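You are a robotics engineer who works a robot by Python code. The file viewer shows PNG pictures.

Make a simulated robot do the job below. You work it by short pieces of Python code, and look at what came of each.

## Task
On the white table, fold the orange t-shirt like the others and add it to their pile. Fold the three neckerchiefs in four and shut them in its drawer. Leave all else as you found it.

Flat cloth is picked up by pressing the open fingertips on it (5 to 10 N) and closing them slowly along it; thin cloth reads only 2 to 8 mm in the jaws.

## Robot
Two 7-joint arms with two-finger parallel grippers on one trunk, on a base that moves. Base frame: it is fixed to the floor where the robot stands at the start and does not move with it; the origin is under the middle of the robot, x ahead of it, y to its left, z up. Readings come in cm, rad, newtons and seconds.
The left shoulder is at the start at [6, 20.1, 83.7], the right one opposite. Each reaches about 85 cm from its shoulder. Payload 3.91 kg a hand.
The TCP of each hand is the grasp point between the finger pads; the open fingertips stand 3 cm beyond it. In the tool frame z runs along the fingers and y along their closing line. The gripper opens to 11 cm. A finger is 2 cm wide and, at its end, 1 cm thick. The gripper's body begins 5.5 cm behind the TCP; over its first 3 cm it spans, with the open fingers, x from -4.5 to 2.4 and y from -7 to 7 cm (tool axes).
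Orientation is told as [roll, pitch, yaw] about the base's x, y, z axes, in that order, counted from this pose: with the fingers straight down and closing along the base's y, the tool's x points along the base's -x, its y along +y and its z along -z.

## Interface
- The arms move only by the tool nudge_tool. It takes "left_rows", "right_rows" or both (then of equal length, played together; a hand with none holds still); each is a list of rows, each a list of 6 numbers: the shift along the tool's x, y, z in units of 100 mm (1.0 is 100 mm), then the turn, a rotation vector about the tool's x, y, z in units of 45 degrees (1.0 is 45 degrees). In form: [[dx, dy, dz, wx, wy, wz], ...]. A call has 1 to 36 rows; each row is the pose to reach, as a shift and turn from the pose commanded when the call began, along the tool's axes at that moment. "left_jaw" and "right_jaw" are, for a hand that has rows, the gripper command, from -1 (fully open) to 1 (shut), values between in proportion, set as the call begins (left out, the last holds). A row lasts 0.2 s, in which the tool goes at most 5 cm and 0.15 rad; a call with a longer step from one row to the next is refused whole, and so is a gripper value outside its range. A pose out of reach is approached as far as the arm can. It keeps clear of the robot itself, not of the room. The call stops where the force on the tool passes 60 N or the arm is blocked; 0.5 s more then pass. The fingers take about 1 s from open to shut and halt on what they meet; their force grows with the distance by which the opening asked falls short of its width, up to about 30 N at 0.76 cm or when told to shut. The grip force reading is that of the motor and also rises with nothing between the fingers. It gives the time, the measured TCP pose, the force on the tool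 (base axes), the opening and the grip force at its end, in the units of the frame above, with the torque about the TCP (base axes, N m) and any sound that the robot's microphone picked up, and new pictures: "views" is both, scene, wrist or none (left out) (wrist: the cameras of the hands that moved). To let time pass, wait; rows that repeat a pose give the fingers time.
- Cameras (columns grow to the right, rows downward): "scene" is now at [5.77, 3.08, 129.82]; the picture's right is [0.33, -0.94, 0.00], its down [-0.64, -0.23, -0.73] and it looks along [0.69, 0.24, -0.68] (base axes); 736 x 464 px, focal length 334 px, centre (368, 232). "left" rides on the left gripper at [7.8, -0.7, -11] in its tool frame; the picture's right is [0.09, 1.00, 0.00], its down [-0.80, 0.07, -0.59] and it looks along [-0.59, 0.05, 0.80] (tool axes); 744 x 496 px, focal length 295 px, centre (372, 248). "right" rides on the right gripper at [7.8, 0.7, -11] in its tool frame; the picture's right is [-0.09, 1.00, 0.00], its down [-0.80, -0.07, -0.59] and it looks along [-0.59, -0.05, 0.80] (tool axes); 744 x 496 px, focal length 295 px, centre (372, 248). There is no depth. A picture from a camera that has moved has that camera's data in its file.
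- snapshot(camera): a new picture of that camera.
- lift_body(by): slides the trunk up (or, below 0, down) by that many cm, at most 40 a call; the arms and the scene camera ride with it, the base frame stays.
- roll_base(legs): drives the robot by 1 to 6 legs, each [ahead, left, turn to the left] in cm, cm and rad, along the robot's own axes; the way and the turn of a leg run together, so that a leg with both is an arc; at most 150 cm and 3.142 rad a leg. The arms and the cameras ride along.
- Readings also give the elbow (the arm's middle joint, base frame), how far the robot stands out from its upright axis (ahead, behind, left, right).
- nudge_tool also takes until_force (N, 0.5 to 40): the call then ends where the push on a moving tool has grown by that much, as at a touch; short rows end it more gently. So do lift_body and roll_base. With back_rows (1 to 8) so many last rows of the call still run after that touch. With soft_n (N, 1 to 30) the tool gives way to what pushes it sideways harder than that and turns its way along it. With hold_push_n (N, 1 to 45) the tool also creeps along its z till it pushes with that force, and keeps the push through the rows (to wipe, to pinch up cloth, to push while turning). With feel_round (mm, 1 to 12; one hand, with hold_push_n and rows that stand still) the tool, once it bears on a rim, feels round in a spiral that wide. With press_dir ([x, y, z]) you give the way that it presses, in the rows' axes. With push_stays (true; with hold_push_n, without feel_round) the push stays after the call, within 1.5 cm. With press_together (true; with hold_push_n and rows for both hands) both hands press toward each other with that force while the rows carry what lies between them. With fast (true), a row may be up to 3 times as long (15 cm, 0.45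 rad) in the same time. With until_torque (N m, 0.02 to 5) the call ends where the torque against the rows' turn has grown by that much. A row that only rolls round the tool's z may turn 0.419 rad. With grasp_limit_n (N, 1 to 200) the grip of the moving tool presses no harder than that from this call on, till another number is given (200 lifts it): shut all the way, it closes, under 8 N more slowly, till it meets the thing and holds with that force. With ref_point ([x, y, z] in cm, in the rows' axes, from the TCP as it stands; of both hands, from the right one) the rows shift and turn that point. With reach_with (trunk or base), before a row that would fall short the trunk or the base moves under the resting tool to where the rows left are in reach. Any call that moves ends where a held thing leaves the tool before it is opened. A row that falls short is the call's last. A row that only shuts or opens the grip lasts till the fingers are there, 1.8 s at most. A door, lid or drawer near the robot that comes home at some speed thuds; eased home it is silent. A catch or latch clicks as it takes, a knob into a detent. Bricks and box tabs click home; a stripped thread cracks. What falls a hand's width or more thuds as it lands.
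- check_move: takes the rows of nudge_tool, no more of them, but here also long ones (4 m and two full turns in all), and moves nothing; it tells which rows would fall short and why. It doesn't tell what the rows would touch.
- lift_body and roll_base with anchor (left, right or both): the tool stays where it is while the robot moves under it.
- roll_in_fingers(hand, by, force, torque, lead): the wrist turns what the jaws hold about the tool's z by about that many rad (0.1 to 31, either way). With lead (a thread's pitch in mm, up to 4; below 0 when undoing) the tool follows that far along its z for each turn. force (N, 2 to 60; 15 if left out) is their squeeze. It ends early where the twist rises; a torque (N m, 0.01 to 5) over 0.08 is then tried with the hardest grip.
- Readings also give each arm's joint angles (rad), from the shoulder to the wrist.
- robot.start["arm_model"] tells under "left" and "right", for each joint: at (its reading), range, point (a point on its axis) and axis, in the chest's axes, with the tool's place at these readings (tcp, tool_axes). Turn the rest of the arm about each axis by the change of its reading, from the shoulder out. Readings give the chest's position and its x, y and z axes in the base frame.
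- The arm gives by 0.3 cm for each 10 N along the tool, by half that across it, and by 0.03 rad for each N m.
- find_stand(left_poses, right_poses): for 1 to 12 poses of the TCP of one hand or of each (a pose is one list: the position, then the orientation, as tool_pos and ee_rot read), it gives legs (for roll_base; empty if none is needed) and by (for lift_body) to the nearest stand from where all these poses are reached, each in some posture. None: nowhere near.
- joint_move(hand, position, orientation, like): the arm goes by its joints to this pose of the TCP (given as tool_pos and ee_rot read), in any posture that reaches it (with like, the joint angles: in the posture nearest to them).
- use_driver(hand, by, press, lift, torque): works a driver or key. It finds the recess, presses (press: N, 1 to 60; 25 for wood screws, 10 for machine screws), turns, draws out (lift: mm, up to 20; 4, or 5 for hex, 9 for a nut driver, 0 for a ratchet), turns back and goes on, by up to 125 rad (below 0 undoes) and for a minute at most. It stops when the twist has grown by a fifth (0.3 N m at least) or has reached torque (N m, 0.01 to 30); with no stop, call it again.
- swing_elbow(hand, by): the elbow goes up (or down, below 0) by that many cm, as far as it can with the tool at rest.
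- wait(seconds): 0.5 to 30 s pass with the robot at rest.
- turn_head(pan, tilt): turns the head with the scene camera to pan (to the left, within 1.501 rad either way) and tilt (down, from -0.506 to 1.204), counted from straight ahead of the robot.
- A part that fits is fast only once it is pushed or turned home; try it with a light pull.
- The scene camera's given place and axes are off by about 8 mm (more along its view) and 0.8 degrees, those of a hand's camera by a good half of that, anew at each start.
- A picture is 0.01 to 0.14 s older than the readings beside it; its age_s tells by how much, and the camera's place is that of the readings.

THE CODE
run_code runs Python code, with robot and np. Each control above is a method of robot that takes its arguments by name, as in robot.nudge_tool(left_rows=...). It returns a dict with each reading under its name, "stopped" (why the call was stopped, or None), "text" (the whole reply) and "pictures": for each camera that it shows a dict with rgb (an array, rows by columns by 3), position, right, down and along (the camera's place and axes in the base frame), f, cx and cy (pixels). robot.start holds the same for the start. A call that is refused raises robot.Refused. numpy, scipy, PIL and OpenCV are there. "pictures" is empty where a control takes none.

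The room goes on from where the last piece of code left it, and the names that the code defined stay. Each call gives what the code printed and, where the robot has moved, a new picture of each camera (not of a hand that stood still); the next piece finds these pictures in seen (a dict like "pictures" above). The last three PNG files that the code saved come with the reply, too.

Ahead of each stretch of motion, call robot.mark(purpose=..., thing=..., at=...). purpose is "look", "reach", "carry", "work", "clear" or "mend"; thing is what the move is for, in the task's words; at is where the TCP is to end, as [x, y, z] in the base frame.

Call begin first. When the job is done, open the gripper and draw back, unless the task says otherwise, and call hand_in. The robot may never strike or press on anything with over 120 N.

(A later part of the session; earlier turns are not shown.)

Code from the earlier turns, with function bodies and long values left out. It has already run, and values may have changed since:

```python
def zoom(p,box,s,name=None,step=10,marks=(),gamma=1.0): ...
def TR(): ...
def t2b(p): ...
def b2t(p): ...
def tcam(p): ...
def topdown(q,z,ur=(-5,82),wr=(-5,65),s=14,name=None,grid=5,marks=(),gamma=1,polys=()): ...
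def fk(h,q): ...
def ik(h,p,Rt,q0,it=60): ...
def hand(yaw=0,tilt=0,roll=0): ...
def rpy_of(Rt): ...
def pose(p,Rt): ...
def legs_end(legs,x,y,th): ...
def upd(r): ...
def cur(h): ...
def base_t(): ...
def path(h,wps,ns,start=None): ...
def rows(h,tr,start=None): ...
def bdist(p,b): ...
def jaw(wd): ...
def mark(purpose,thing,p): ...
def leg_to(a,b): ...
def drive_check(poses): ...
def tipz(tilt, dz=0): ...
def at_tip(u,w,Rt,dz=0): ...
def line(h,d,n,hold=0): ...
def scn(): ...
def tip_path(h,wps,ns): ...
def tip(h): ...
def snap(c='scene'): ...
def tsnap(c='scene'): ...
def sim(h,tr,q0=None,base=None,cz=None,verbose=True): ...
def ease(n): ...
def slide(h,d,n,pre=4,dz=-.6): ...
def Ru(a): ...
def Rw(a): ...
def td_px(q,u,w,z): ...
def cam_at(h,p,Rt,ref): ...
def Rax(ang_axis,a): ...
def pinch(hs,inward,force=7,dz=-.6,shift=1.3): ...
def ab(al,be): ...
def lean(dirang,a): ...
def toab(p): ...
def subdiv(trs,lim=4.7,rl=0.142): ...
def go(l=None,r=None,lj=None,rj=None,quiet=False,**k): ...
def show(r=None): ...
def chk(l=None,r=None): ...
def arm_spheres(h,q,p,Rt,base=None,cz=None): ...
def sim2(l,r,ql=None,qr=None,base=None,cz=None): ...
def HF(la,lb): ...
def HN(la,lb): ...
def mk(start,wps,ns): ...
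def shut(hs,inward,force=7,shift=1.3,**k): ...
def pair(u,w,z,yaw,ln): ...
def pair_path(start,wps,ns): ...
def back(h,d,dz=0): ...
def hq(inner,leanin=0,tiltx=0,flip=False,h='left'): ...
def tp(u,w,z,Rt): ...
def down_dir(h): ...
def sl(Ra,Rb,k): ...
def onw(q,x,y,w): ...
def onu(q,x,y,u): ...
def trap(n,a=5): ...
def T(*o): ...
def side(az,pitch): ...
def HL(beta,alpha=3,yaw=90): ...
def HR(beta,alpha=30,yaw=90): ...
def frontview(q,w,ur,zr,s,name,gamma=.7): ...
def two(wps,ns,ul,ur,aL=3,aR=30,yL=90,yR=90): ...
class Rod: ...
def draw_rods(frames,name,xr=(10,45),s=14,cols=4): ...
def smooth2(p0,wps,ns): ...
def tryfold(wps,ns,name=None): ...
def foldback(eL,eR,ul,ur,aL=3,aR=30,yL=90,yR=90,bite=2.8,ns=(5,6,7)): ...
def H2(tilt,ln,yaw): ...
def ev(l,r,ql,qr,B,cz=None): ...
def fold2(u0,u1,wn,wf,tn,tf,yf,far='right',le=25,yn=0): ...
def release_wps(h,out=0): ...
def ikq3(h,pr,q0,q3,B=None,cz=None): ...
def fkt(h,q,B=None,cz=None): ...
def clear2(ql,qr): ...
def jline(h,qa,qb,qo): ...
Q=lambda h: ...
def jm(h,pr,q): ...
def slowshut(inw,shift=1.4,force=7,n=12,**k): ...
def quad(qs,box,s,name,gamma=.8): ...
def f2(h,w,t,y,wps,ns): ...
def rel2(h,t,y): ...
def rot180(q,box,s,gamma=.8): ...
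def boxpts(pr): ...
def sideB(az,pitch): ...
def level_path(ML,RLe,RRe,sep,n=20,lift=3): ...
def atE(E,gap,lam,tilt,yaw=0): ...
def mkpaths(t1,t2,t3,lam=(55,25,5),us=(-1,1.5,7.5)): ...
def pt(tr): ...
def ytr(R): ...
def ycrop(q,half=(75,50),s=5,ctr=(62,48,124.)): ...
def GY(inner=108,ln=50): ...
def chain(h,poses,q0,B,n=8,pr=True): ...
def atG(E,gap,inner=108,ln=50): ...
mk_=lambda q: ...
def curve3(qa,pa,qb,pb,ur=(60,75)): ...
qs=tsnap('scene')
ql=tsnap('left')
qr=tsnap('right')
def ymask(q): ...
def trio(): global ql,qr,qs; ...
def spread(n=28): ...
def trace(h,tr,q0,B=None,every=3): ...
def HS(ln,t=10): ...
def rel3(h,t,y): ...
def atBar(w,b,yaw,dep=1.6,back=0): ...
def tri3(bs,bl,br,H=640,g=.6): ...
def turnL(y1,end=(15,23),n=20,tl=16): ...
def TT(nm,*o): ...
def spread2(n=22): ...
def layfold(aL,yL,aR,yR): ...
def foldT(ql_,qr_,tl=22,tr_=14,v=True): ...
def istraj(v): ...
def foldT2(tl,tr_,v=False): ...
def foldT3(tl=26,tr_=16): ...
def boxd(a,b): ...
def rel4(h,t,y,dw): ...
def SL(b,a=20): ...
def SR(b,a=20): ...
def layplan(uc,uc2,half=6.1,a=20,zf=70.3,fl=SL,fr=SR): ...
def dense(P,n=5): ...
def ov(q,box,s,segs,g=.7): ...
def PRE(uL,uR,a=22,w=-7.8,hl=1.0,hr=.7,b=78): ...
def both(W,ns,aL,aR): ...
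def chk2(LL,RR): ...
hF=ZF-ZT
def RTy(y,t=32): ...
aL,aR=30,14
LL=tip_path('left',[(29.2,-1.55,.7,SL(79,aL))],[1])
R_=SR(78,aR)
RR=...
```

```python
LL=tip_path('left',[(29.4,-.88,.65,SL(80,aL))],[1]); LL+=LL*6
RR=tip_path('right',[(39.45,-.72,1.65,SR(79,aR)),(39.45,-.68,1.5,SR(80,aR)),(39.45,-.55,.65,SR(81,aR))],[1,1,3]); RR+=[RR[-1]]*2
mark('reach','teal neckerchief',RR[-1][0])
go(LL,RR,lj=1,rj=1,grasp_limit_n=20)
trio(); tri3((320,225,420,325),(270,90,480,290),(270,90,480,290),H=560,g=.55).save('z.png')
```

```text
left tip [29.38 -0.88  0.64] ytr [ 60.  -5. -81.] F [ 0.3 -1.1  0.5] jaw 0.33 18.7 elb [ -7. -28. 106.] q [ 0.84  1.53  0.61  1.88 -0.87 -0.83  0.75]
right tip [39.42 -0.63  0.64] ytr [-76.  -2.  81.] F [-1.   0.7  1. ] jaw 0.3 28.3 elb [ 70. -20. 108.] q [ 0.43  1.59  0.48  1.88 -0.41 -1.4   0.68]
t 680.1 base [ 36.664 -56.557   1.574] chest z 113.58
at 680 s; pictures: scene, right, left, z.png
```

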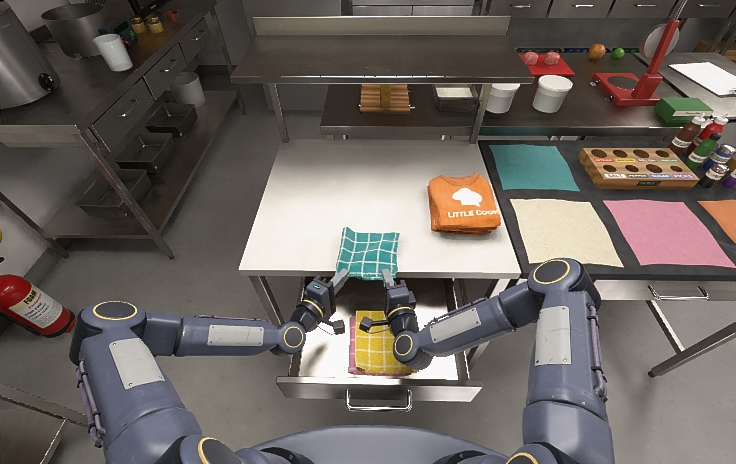

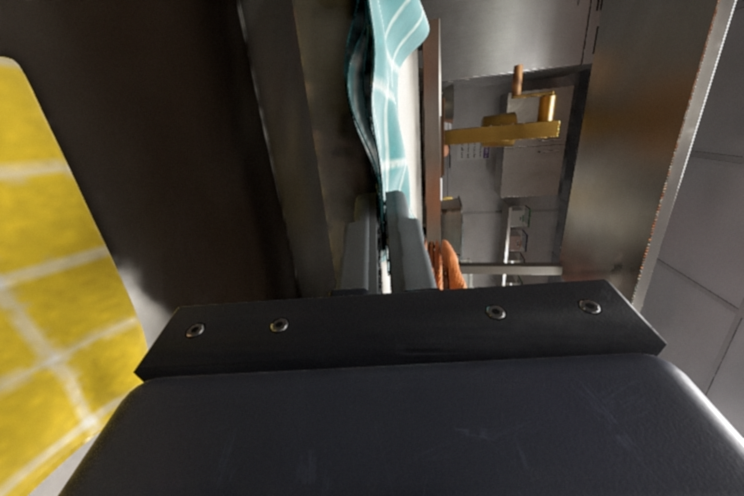

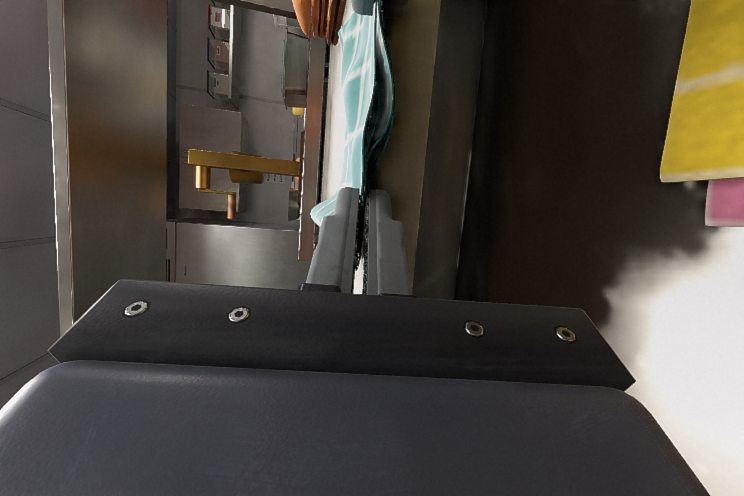

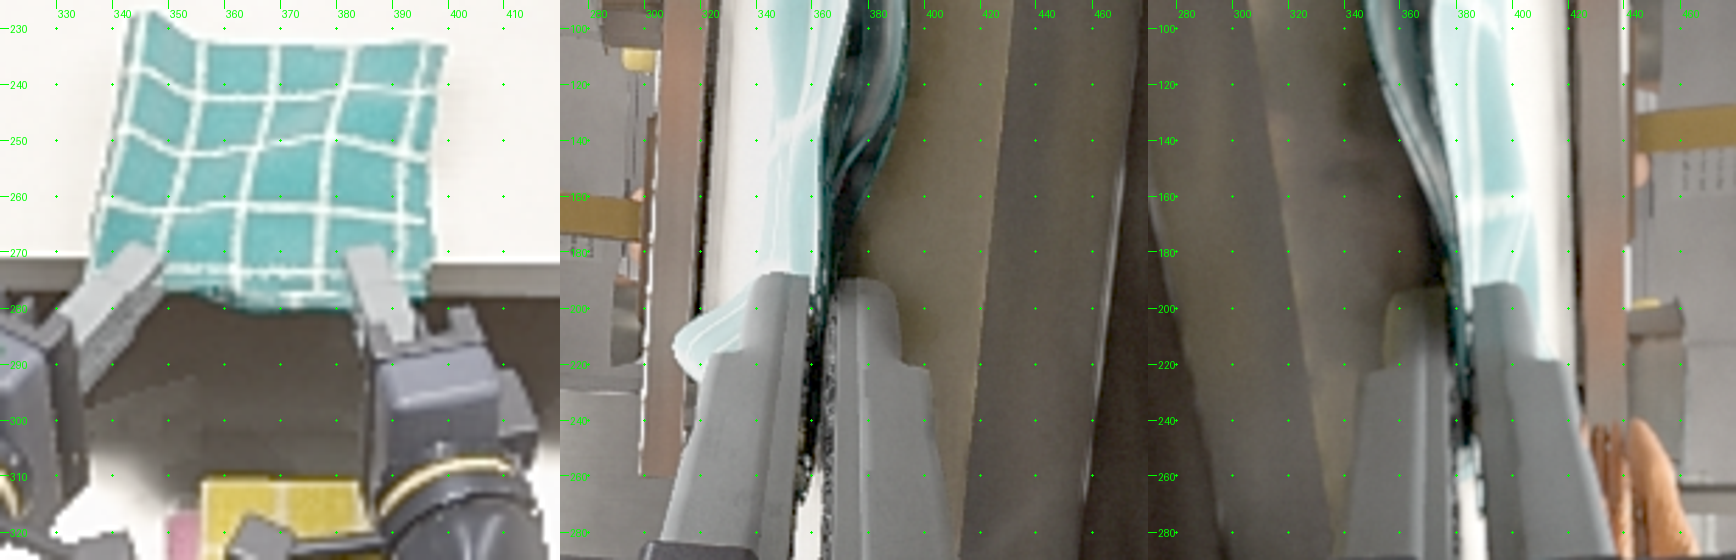

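```python
W=[(0,-1.0,2.5,74),(0,-1.8,8,56),(.3,-3.3,13.8,38),(2.5,-7.5,14,22),(5.3,-8.2,9.5,17),(6.5,-7.2,5,19),(6.7,-4.3,hF+16.2,29)]
LL,RR=both(W,[3,5,6,4,4,3,4],aL,aR)
if chk2(LL,RR):
    mark('carry','teal neckerchief',RR[-1][0])
    go(LL,RR)
    trio(); zoom(qs,(290,230,490,390),6,'s.png',step=20,gamma=.7)
```

```text
{'err': 0.0, 'reach': 38, 'arms': (0.6, 'cam', 'cam', 0), 'j7': array([1.14, 0.66]), 'q2': array([1.5 , 1.56]), 'dq': 0.16}
left ikerr 0.00 reach 33..38 dq 0.12 j6 -0.80..0.28 {'wallL': (2.1, 'body', 0)} q [ 0.15  1.    0.34  1.89  0.37 -0.17  0.95]
right ikerr 0.00 reach 33..38 dq 0.16 j6 -1.36..-0.59 {} q [ 0.47  1.02  0.68  1.96  1.11 -0.6   0.02]
29 every row is in reach
left tip [36.19 -4.39  2.54] ytr [ 74. -26. -33.] F [ 0.4 -0.4 -0.3] jaw 0.33 18.5 elb [  6. -23. 129.] q [ 0.16  1.    0.35  1.9   0.36 -0.2   0.95]
right tip [46.27 -4.11  2.49] ytr [-83. -12.  30.] F [-0.2  0.1  0.4] jaw 0.33 18.7 elb [ 75. -25. 126.] q [ 0.49  1.02  0.69  1.97  1.07 -0.6   0.04]
t 686.4 base [ 36.664 -56.557   1.574] chest z 113.66
at 686 s; pictures: scene, right, left, s.png
```

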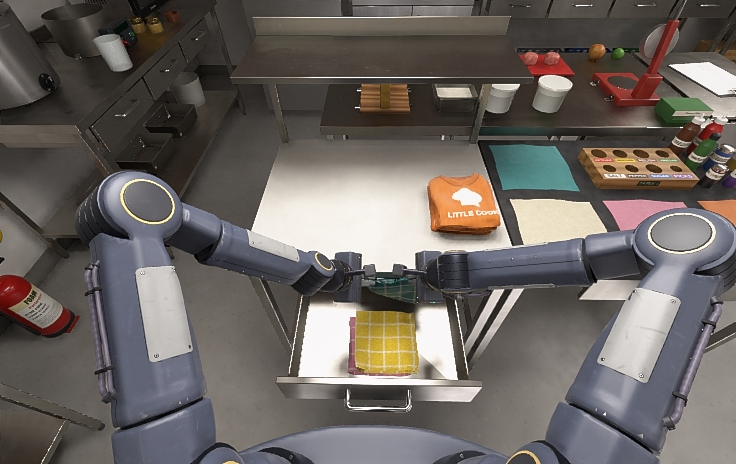

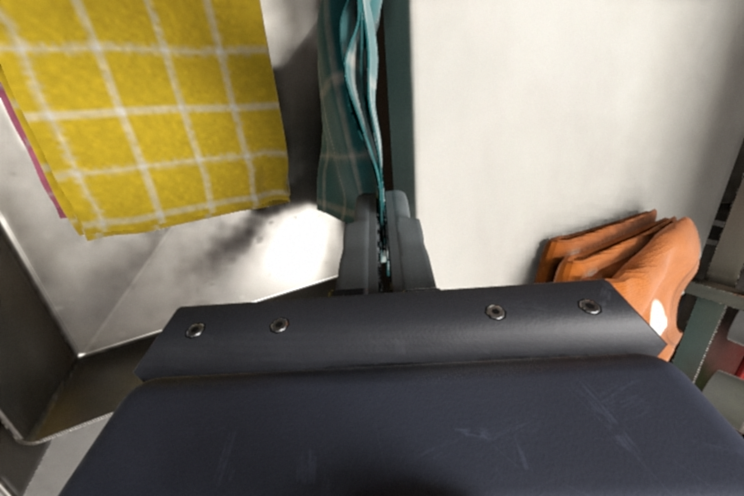

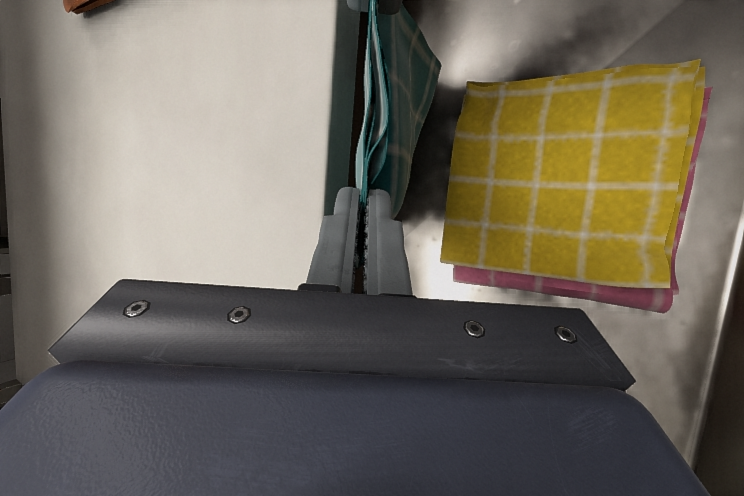

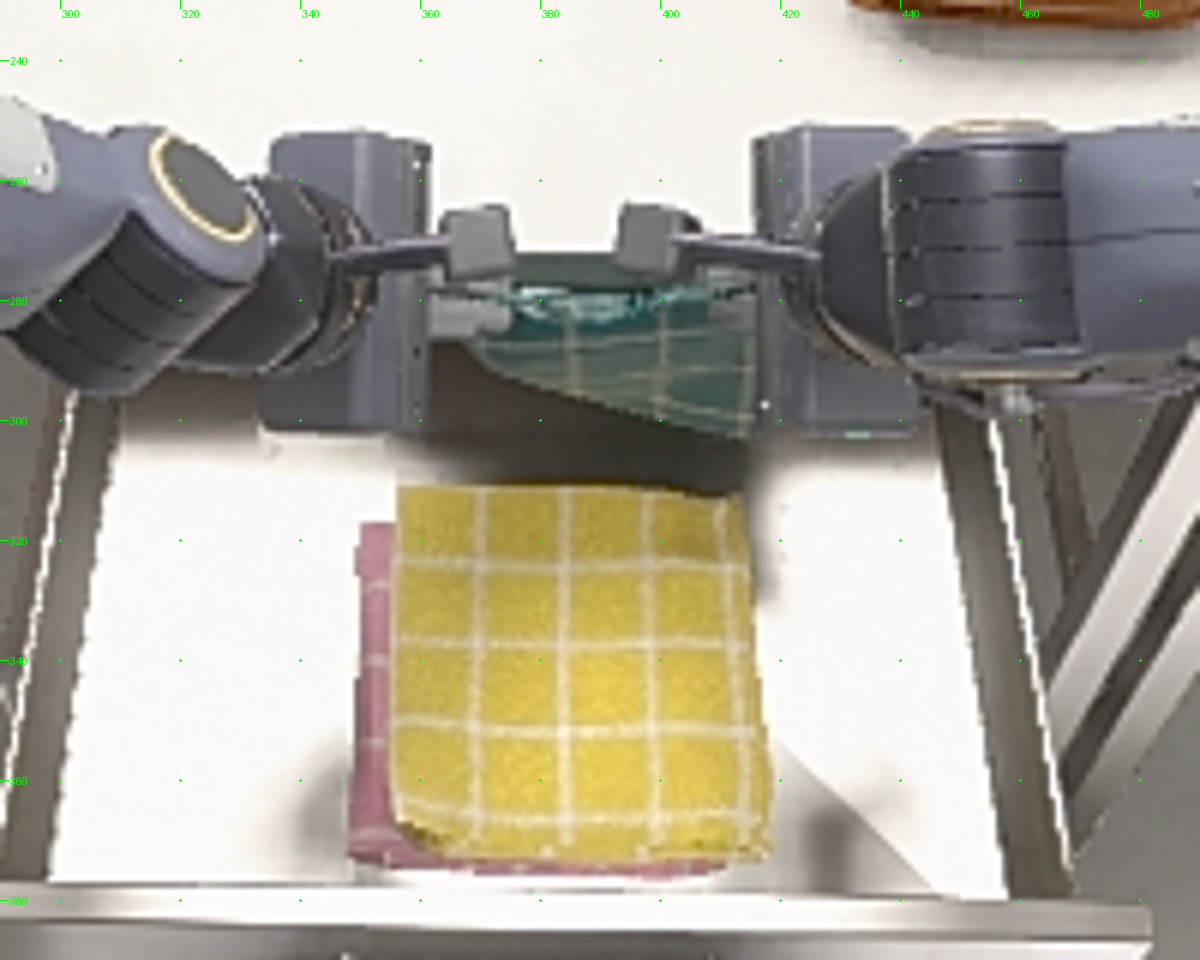

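```python
T((qs,415,303.5),(qr,317,208),(ql,441,66))
T((qs,384,337.5),(ql,536,185),(qr,178,108))
T((qs,384,352.3),(ql,594,187),(qr,107,113))
T((qs,369.3,366),(ql,648,238))
T((qs,356.5,311),(ql,441,262))
T((qs,356.5,366),(ql,672,289))
```

```text
[48.41 -4.26 75.68] [[0.6, -0.8], [-0.7, -0.6], [1.7, 1.7]]
[ 39.57 -12.57  71.26] [[-0.0, -0.1], [2.3, 0.4], [2.5, 0.3]]
[ 39.57 -16.84  71.59] [[0.2, 0.1], [5.2, -0.6], [5.4, -1.9]]
[ 35.74 -20.41  71.48] [[0.3, -0.0], [-0.1, 0.9]]
[31.73 -4.98 71.79] [[0.0, -0.0], [-0.0, -0.0]]
[ 32.49 -21.37  74.09] [[0.0, -0.0], [0.0, 0.0]]
at 686 s; pictures: none, as the robot has not moved
```

```python
W=[(0,-5.0,hF+12.8,25),(0,-8.4,hF+10.6,23),(0,-12.8,hF+7,16),(0,-17.0,hF+3.7,6)]
LL,RR=both(W,[4,4,5,6],aL,aR)
if chk2(LL,RR):
    mark('carry','teal neckerchief',RR[-1][0])
    go(LL,RR)
    trio(); zoom(qs,(290,260,490,420),6,'s.png',step=20,gamma=1)
```

```text
{'err': 0.0, 'reach': 39, 'arms': (0.6, 'cam', 'cam', 3), 'j7': array([0.99, 0.08]), 'q2': array([1.26, 1.24]), 'dq': 0.04}
left ikerr 0.00 reach 37..39 dq 0.03 j6 -0.22..-0.11 {'panel': (1.5, 'body', 18)} q [ 0.19  1.26  0.24  1.92  0.41 -0.11  0.99]
right ikerr 0.00 reach 35..38 dq 0.04 j6 -0.62..-0.57 {'panel': (2.0, 'body', 18)} q [ 0.49  1.24  0.51  1.99  1.26 -0.57 -0.06]
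19 every row is in reach
left tip [ 36.26 -17.2   -9.93] ytr [ 87. -30.  -6.] F [ 0.1 -0.4 -0.2] jaw 0.33 18.5 elb [  7. -19. 121.] q [ 0.19  1.26  0.25  1.93  0.42 -0.11  0.98]
right tip [ 46.24 -16.93  -9.88] ytr [-89. -14.   6.] F [ 0.1 -0.   0.2] jaw 0.33 18.2 elb [ 75. -22. 119.] q [ 0.49  1.23  0.51  2.    1.25 -0.57 -0.02]
t 691.5 base [ 36.664 -56.557   1.574] chest z 113.59
at 692 s; pictures: scene, right, left, s.png
```

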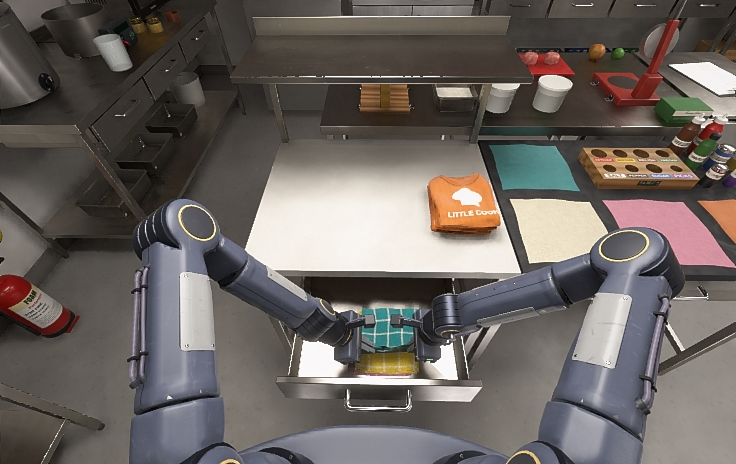

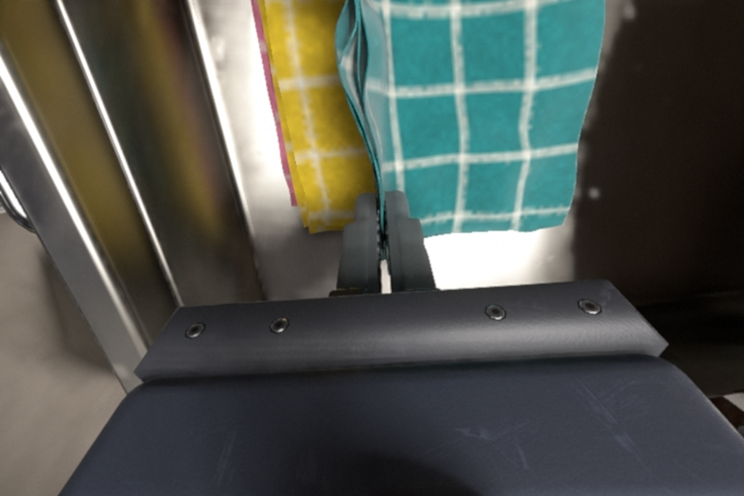

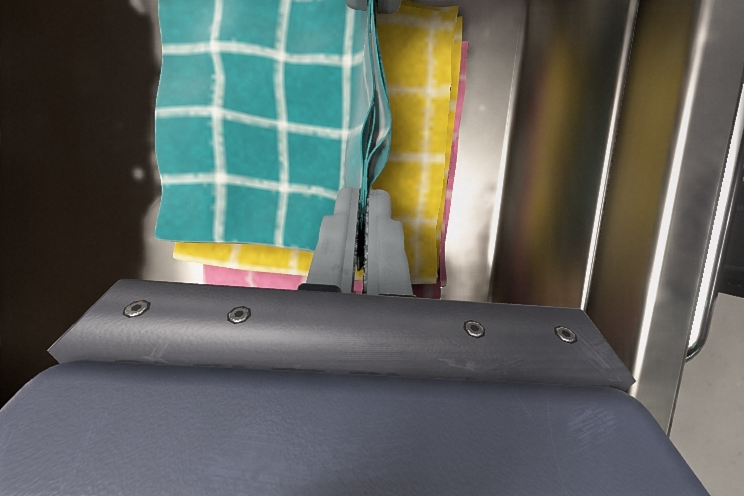

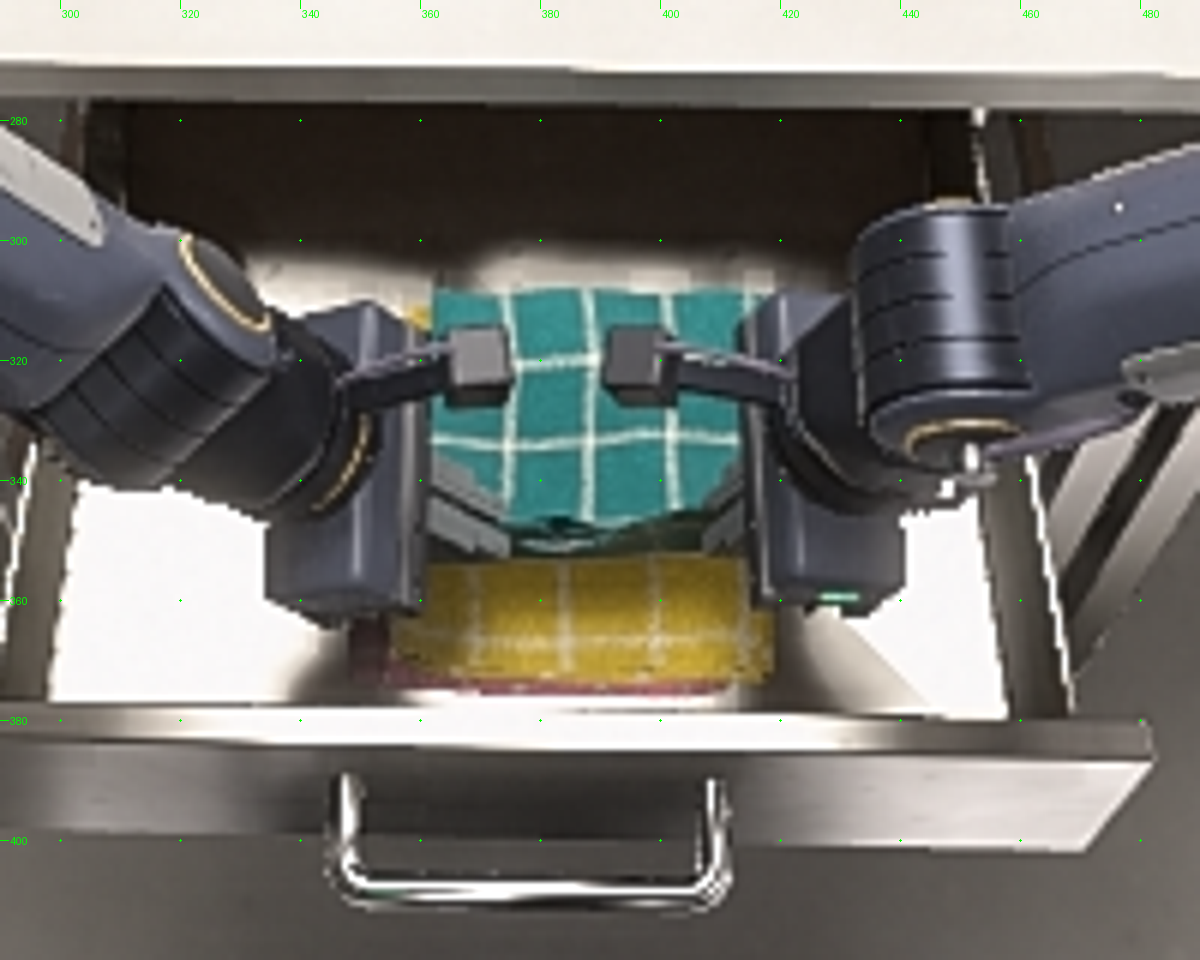

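```python
W=[(0,-17.7,hF+3.7,3),(0,-18.9,hF+4.0,-1),(0,-18.7,hF+7.5,0)]
tl,tr_=tip('left'),tip('right')
Lw=[(tl[0]+du,w-.15,z,SL(b,aL)) for du,w,z,b in W]+[(33.5,-17.5,0,SL(5,aL)),(22,-17,6,SL(14,27)),(13,-17,9,SL(20,22))]
Rw2=[(tr_[0]+du,w+.15,z,SR(b,aR)) for du,w,z,b in W]+[(45.8,-18.5,0,SR(0,12)),(42.5,-24,3,SR(0,6)),(38.6,-30.5,1.5,SR(0,0))]
ns=[2,3,3,3,5,5]
LL=tip_path('left',Lw,ns); RR=tip_path('right',Rw2,ns)
if chk2(LL,RR):
    mark('clear','teal neckerchief',LL[-1][0])
    go(LL,RR,lj=jaw(3.2),rj=jaw(3.2))
    trio(); zoom(qs,(290,260,490,420),6,'s.png',step=20,gamma=1)
```

```text
{'err': 0.0, 'reach': 38, 'arms': (0.5, 'cam', 'cam', 1), 'j7': array([1.06, 0.39]), 'q2': array([1.26, 1.23]), 'dq': 0.09}
left ikerr 0.00 reach 29..38 dq 0.08 j6 -0.07..0.29 {'panel': (0.6, 'body', 4)} q [0.58 0.38 0.2  2.22 0.35 0.29 0.72]
right ikerr 0.00 reach 27..36 dq 0.09 j6 -0.87..-0.56 {'panel': (1.7, 'body', 3)} q [-0.07  1.05  0.65  2.27  1.69 -0.87  0.39]
21 every row is in reach
left tip [ 12.92 -16.99   9.15] ytr [ 82. -20. -22.] F [ 0.4 -0.5 -0.2] jaw 3.22 0.0 elb [ -0. -41. 141.] q [0.57 0.36 0.19 2.23 0.38 0.29 0.69]
right tip [ 38.58 -30.51   1.52] ytr [-90.   0.  -0.] F [ 0.3 -0.   0.1] jaw 3.22 0.0 elb [ 61. -21. 130.] q [-0.06  1.06  0.66  2.28  1.69 -0.88  0.4 ]
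t 696.3 base [ 36.664 -56.557   1.574] chest z 113.61
at 696 s; pictures: scene, right, left, s.png
```

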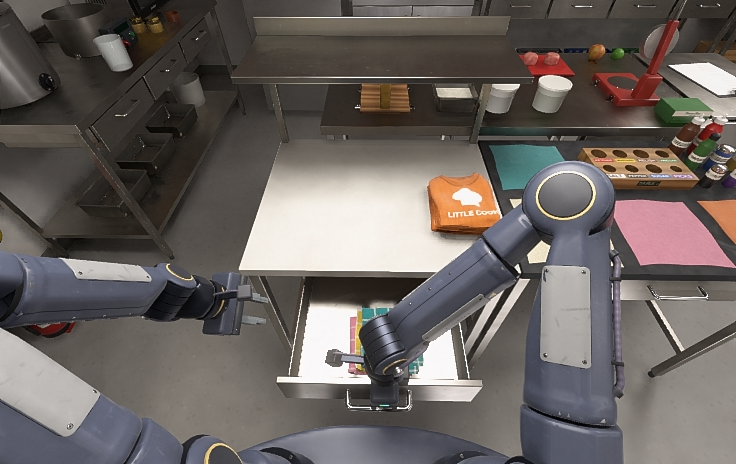

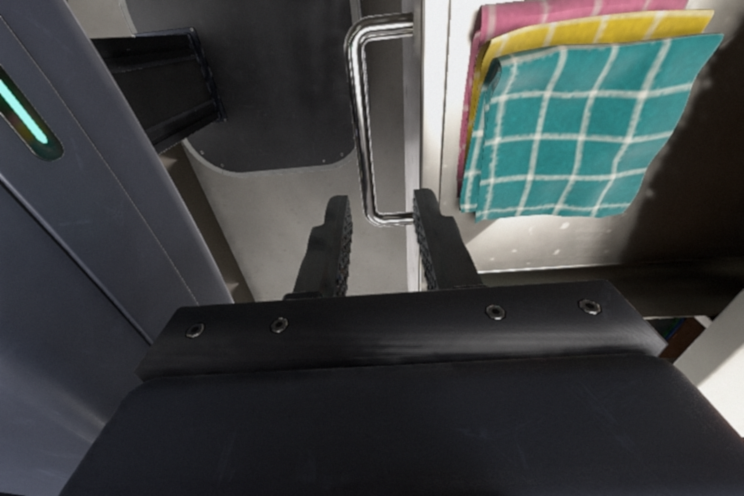

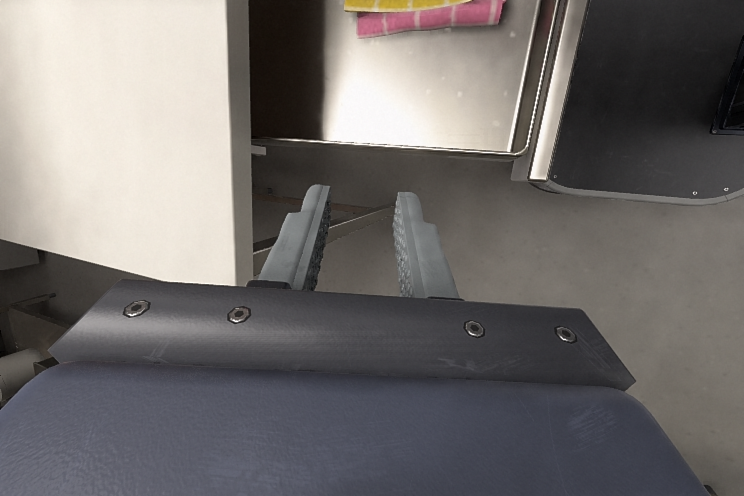

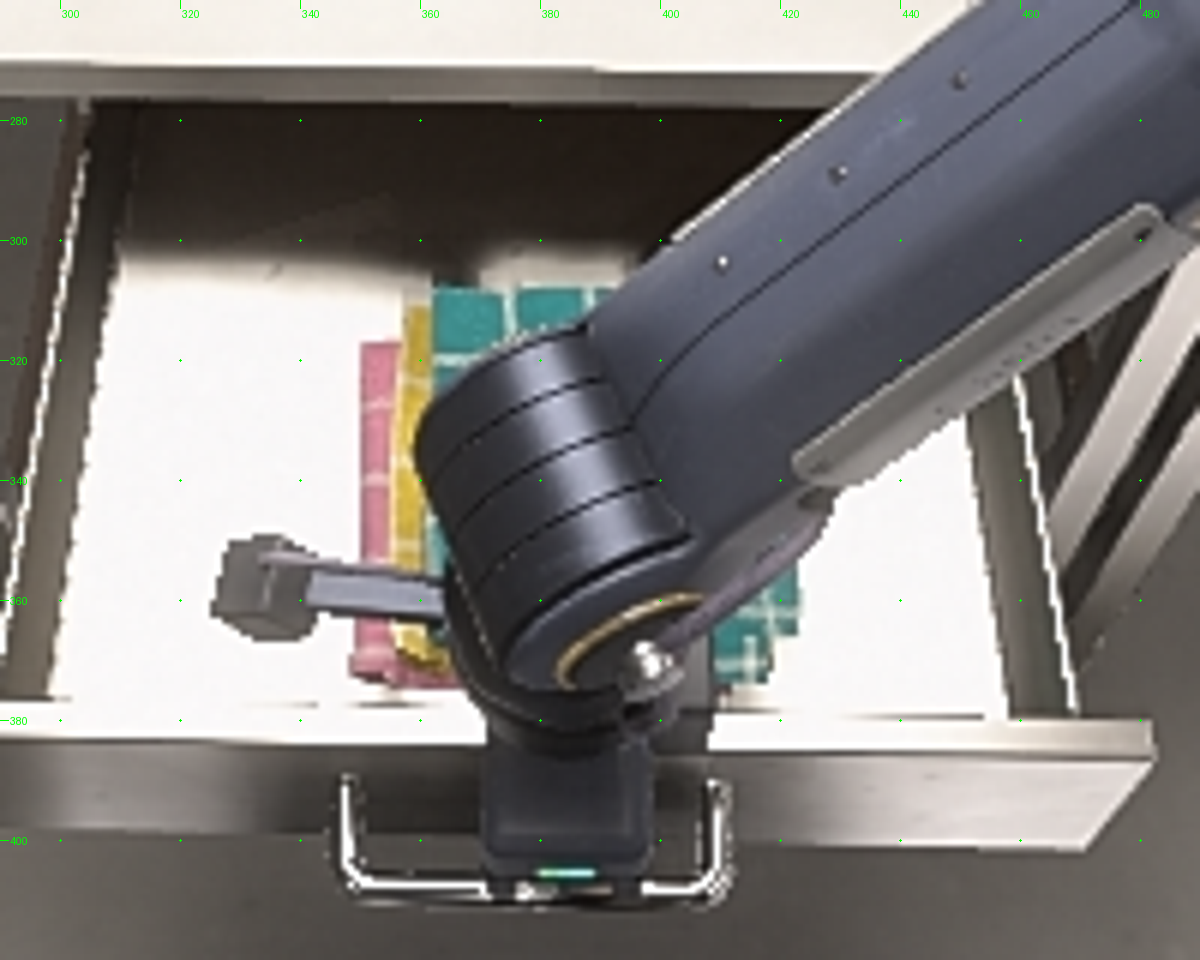

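```python
zoom(qr,(440,0,744,240),4.4,'r.png',step=20,gamma=.9)
topdown(qr,73,(26,54),(-27,0),30,'t.png',grid=2)
segs=[((31.3,-31.55,77.7),(44.5,-31.55,77.7)),((31.3,-31.55,77.7),(31.3,-27.8,77.7)),((44.5,-31.55,77.7),(44.5,-27.8,77.7))]
ov(qr,(310,0,450,250),3.4,segs).save('h.png')
```

```text
at 696 s; pictures: r.png, t.png, h.png
```

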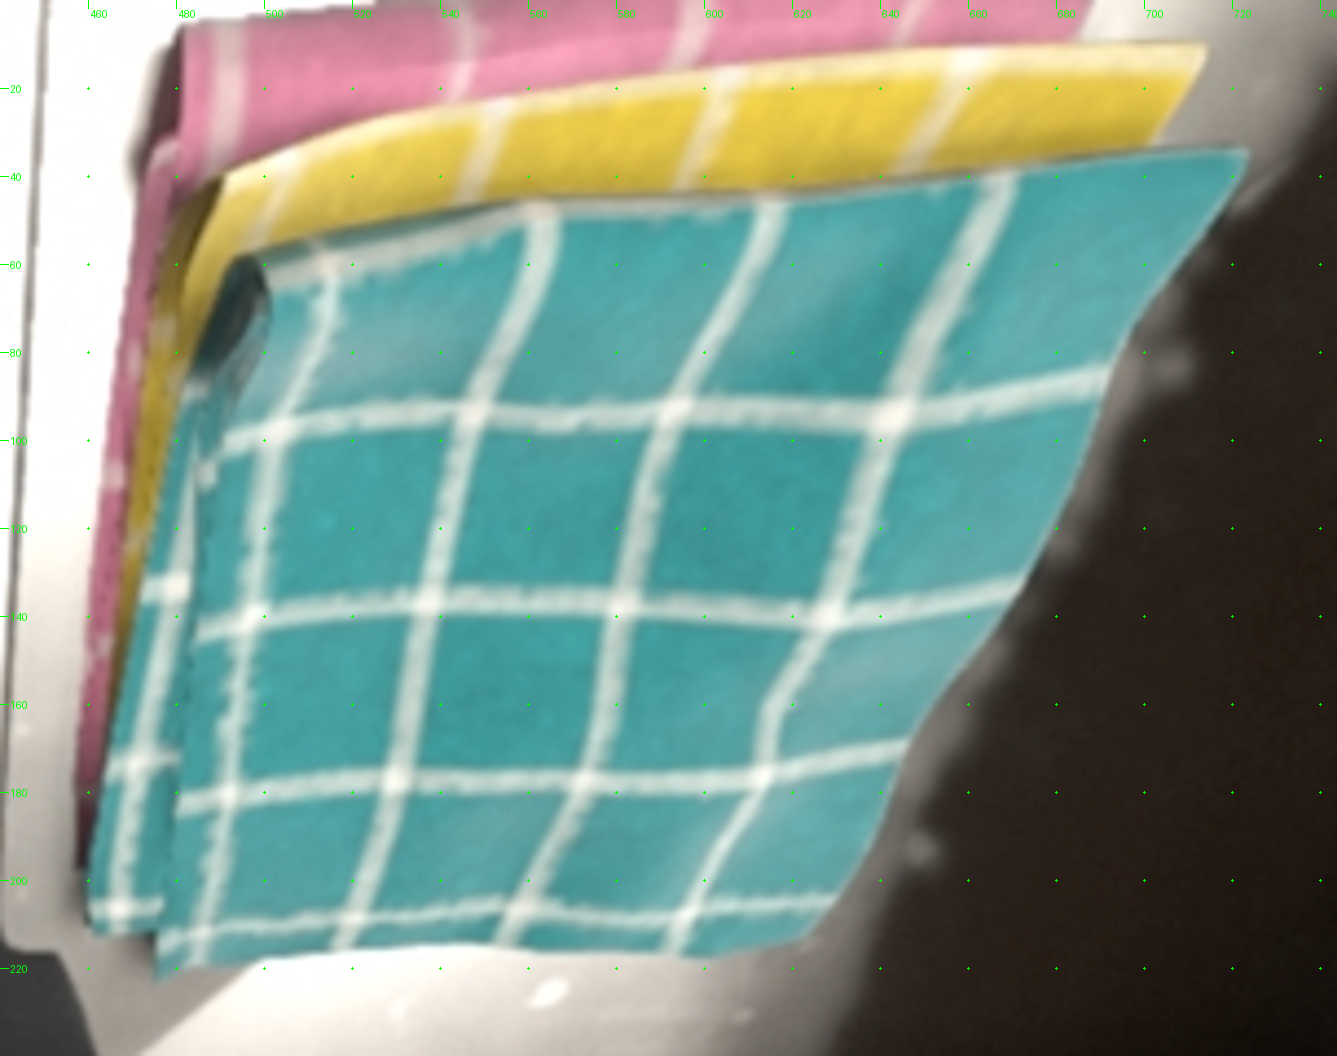

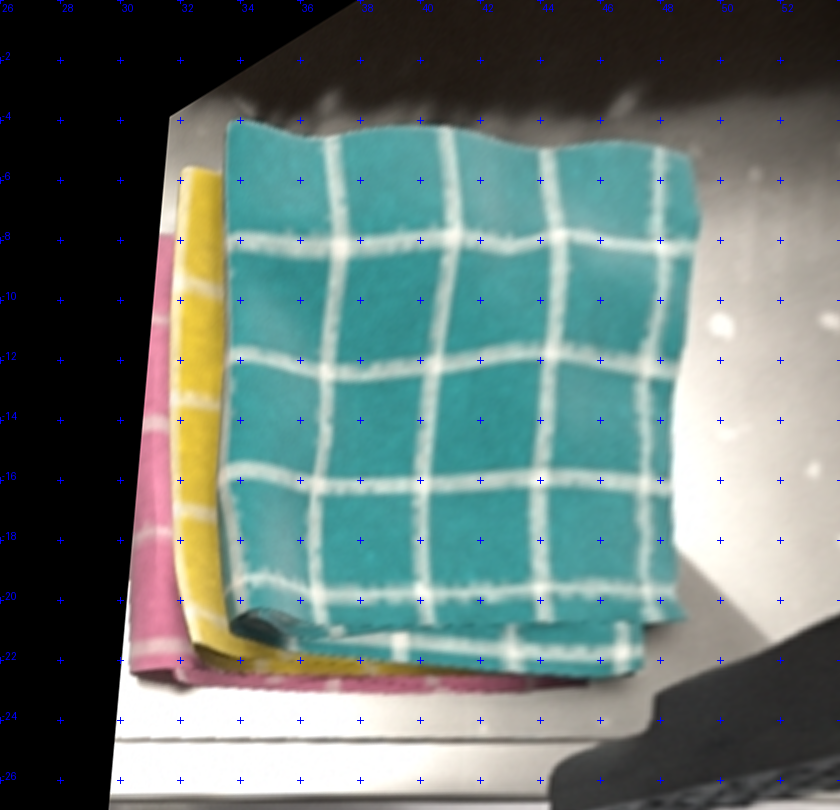

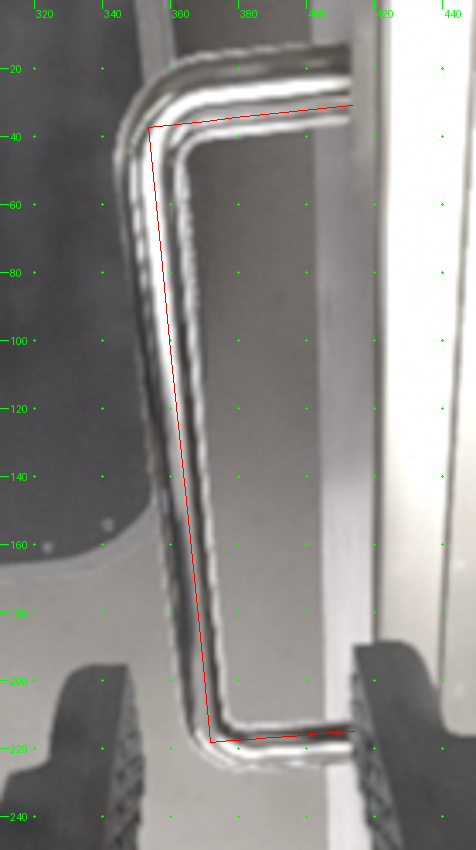

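```python
RR=path('right',[atBar(-31.5,0,270,back=7),atBar(-31.5,0,270)],[2,5])
if chk2([cur('left')]*len(RR),RR):
    mark('reach','drawer handle',RR[-1][0])
    r=go(None,RR,rj=jaw(2.4),quiet=True)
    if not r.get('stopped'):
        r=go(None,[cur('right')],rj=1,grasp_limit_n=15)
        if 1.0<r['right_gripper_width']<1.4:
            def bb(w): return float(np.interp(w,[-31.5,-22.5,-5.65,-2.65],[0,8,39,42]))
            RR=[atBar(w,bb(w),270) for w in -31.5+(-6+31.5)*trap(22,4)]
            RR=[(p+[0,0,.05],R_) for p,R_ in RR]
            if chk2([cur('left')]*len(RR),RR):
                mark('work','drawer',atBar(-2.65,42,270)[0])
                go(None,RR)
trio(); zoom(qs,(240,200,530,420),4.5,'s.png',step=20,gamma=.9)
```

```text
{'err': 0.0, 'reach': 30, 'arms': (14.9, 'cam', 'cam', 0), 'j7': array([0.69, 0.66]), 'q2': array([0.37, 1.37]), 'dq': 0.07}
left ikerr 0.00 reach 29..29 dq 0.01 j6 0.29..0.29 {} q [0.56 0.37 0.18 2.22 0.38 0.29 0.69]
right ikerr 0.00 reach 28..30 dq 0.08 j6 -0.86..-0.82 {'panel': (2.7, 'body', 6)} q [-0.09  1.37  0.44  2.18  1.28 -0.82  0.66]
7 every row is in reach
left tip [ 12.89 -17.     9.1 ] ytr [ 82. -20. -22.] F [ 0.3 -0.3 -0.2] jaw 3.22 0.1 elb [ -0. -41. 141.] q [0.57 0.37 0.19 2.23 0.38 0.29 0.69]
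right tip [ 37.89 -31.58  -8.82] ytr [-90.  -0.  -0.] F [-0.7 -2.4  1.7] jaw 1.18 15.0 elb [ 56. -18. 121.] q [-0.1   1.37  0.44  2.18  1.28 -0.82  0.66]
t 699.8 base [ 36.664 -56.557   1.574] chest z 113.65
{'err': 0.0, 'reach': 41, 'arms': (13.9, 'fi', 'cam', 14), 'j7': array([0.69, 0.75]), 'q2': array([0.38, 1.4 ]), 'dq': 0.05}
left ikerr 0.00 reach 29..29 dq 0.01 j6 0.29..0.29 {} q [0.57 0.38 0.19 2.22 0.38 0.29 0.69]
right ikerr 0.00 reach 30..41 dq 0.05 j6 -0.95..-0.79 {'panel': (1.0, 'body', 10)} q [-0.07  1.4   0.3   1.78  0.73 -0.95  0.75]
22 every row is in reach
left tip [ 12.87 -17.     9.1 ] ytr [ 82. -20. -22.] F [ 0.2 -0.5 -0.1] jaw 3.22 0.0 elb [ -0. -41. 141.] q [0.57 0.36 0.19 2.23 0.38 0.29 0.69]
right tip [37.98 -5.18 -8.48] ytr [-90.  -0.  38.] F [-3.3 -3.6  0.4] jaw 1.18 14.7 elb [ 57. -17. 120.] q [-0.07  1.39  0.3   1.8   0.73 -0.94  0.75]
t 704.5 base [ 36.664 -56.557   1.574] chest z 113.55
at 705 s; pictures: scene, right, s.png
```

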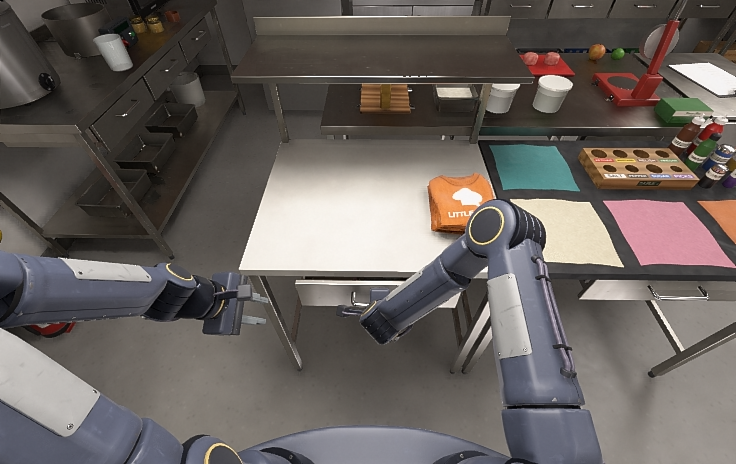

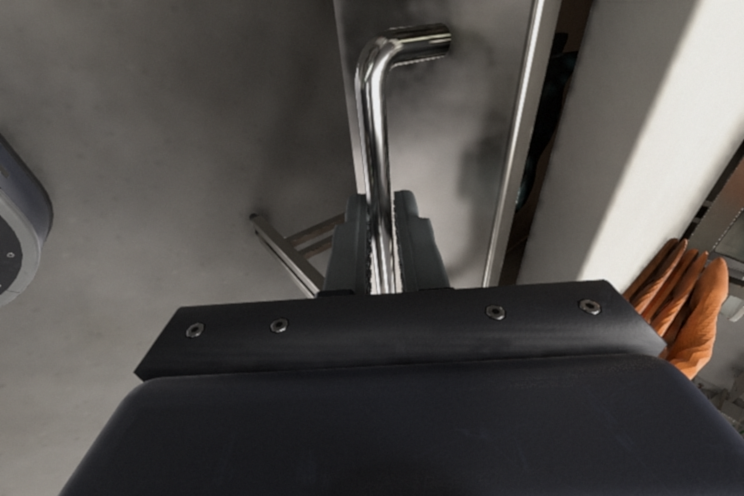

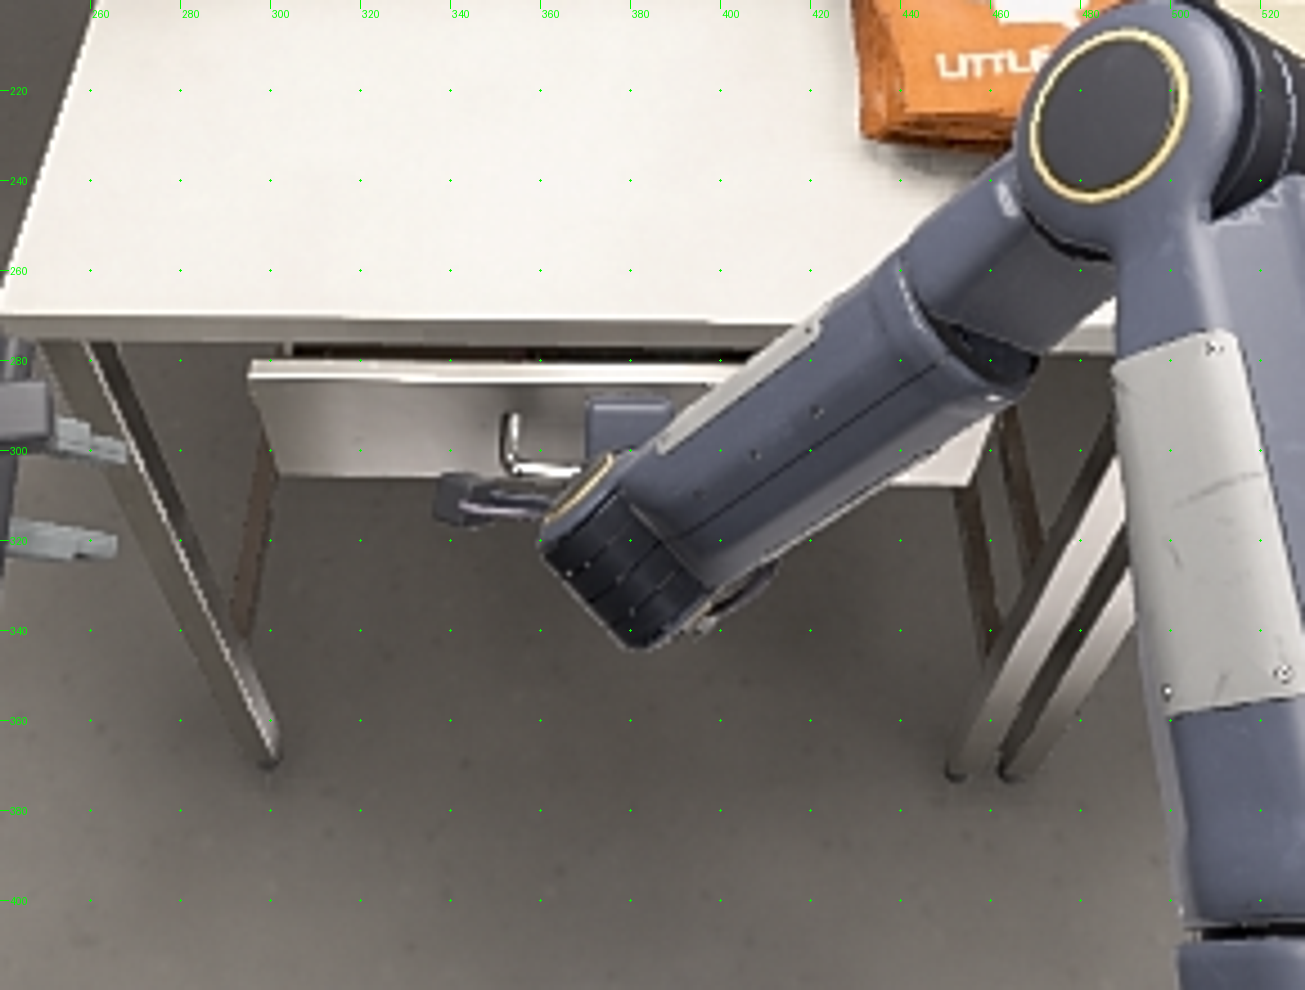

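```python
ws=[-5.6,-5.1,-4.6,-4.1,-3.7,-3.35,-3.05,-2.8,-2.6,-2.4,-2.2,-2.0,-1.85]
RR=[atBar(w,min(42,bb(w)),270) for w in ws]
mark('work','drawer',atBar(-2.65,42,270)[0])
r=go(None,RR,until_force=7)
p,Rt=cur('right'); print('bar',(p+Rt@[0,0,1.4]).round(2))
trio(); zoom(qr,(330,0,600,300),3,'r.png',step=20,gamma=.7)
```

```text
STOPPED: stopped in row 11 (right hand): the force on the tool changed by as much as was asked; the commanded pose now lies on the row's line, as far along as the tool got
left tip [ 12.89 -16.98   9.1 ] ytr [ 82. -20. -22.] F [-0.1 -0.2  0. ] jaw 3.22 0.2 elb [ -0. -41. 141.] q [0.57 0.36 0.19 2.23 0.38 0.29 0.69]
right tip [38.   -1.71 -8.42] ytr [-90.   0.  42.] F [-2.4 -1.4  0.5] jaw 1.18 14.7 elb [ 56. -17. 119.] q [-0.07  1.41  0.28  1.72  0.68 -0.94  0.76]
>> heard: click
>> stopped in row 11 (right hand): the force on the tool changed by as much as was asked; the commanded pose now lies on the row's line, as far along as the tool got
t 707.3 base [ 36.668 -56.548   1.574] chest z 113.56
bar [38.   -2.79 77.71]
at 707 s; pictures: scene, right, r.png
```

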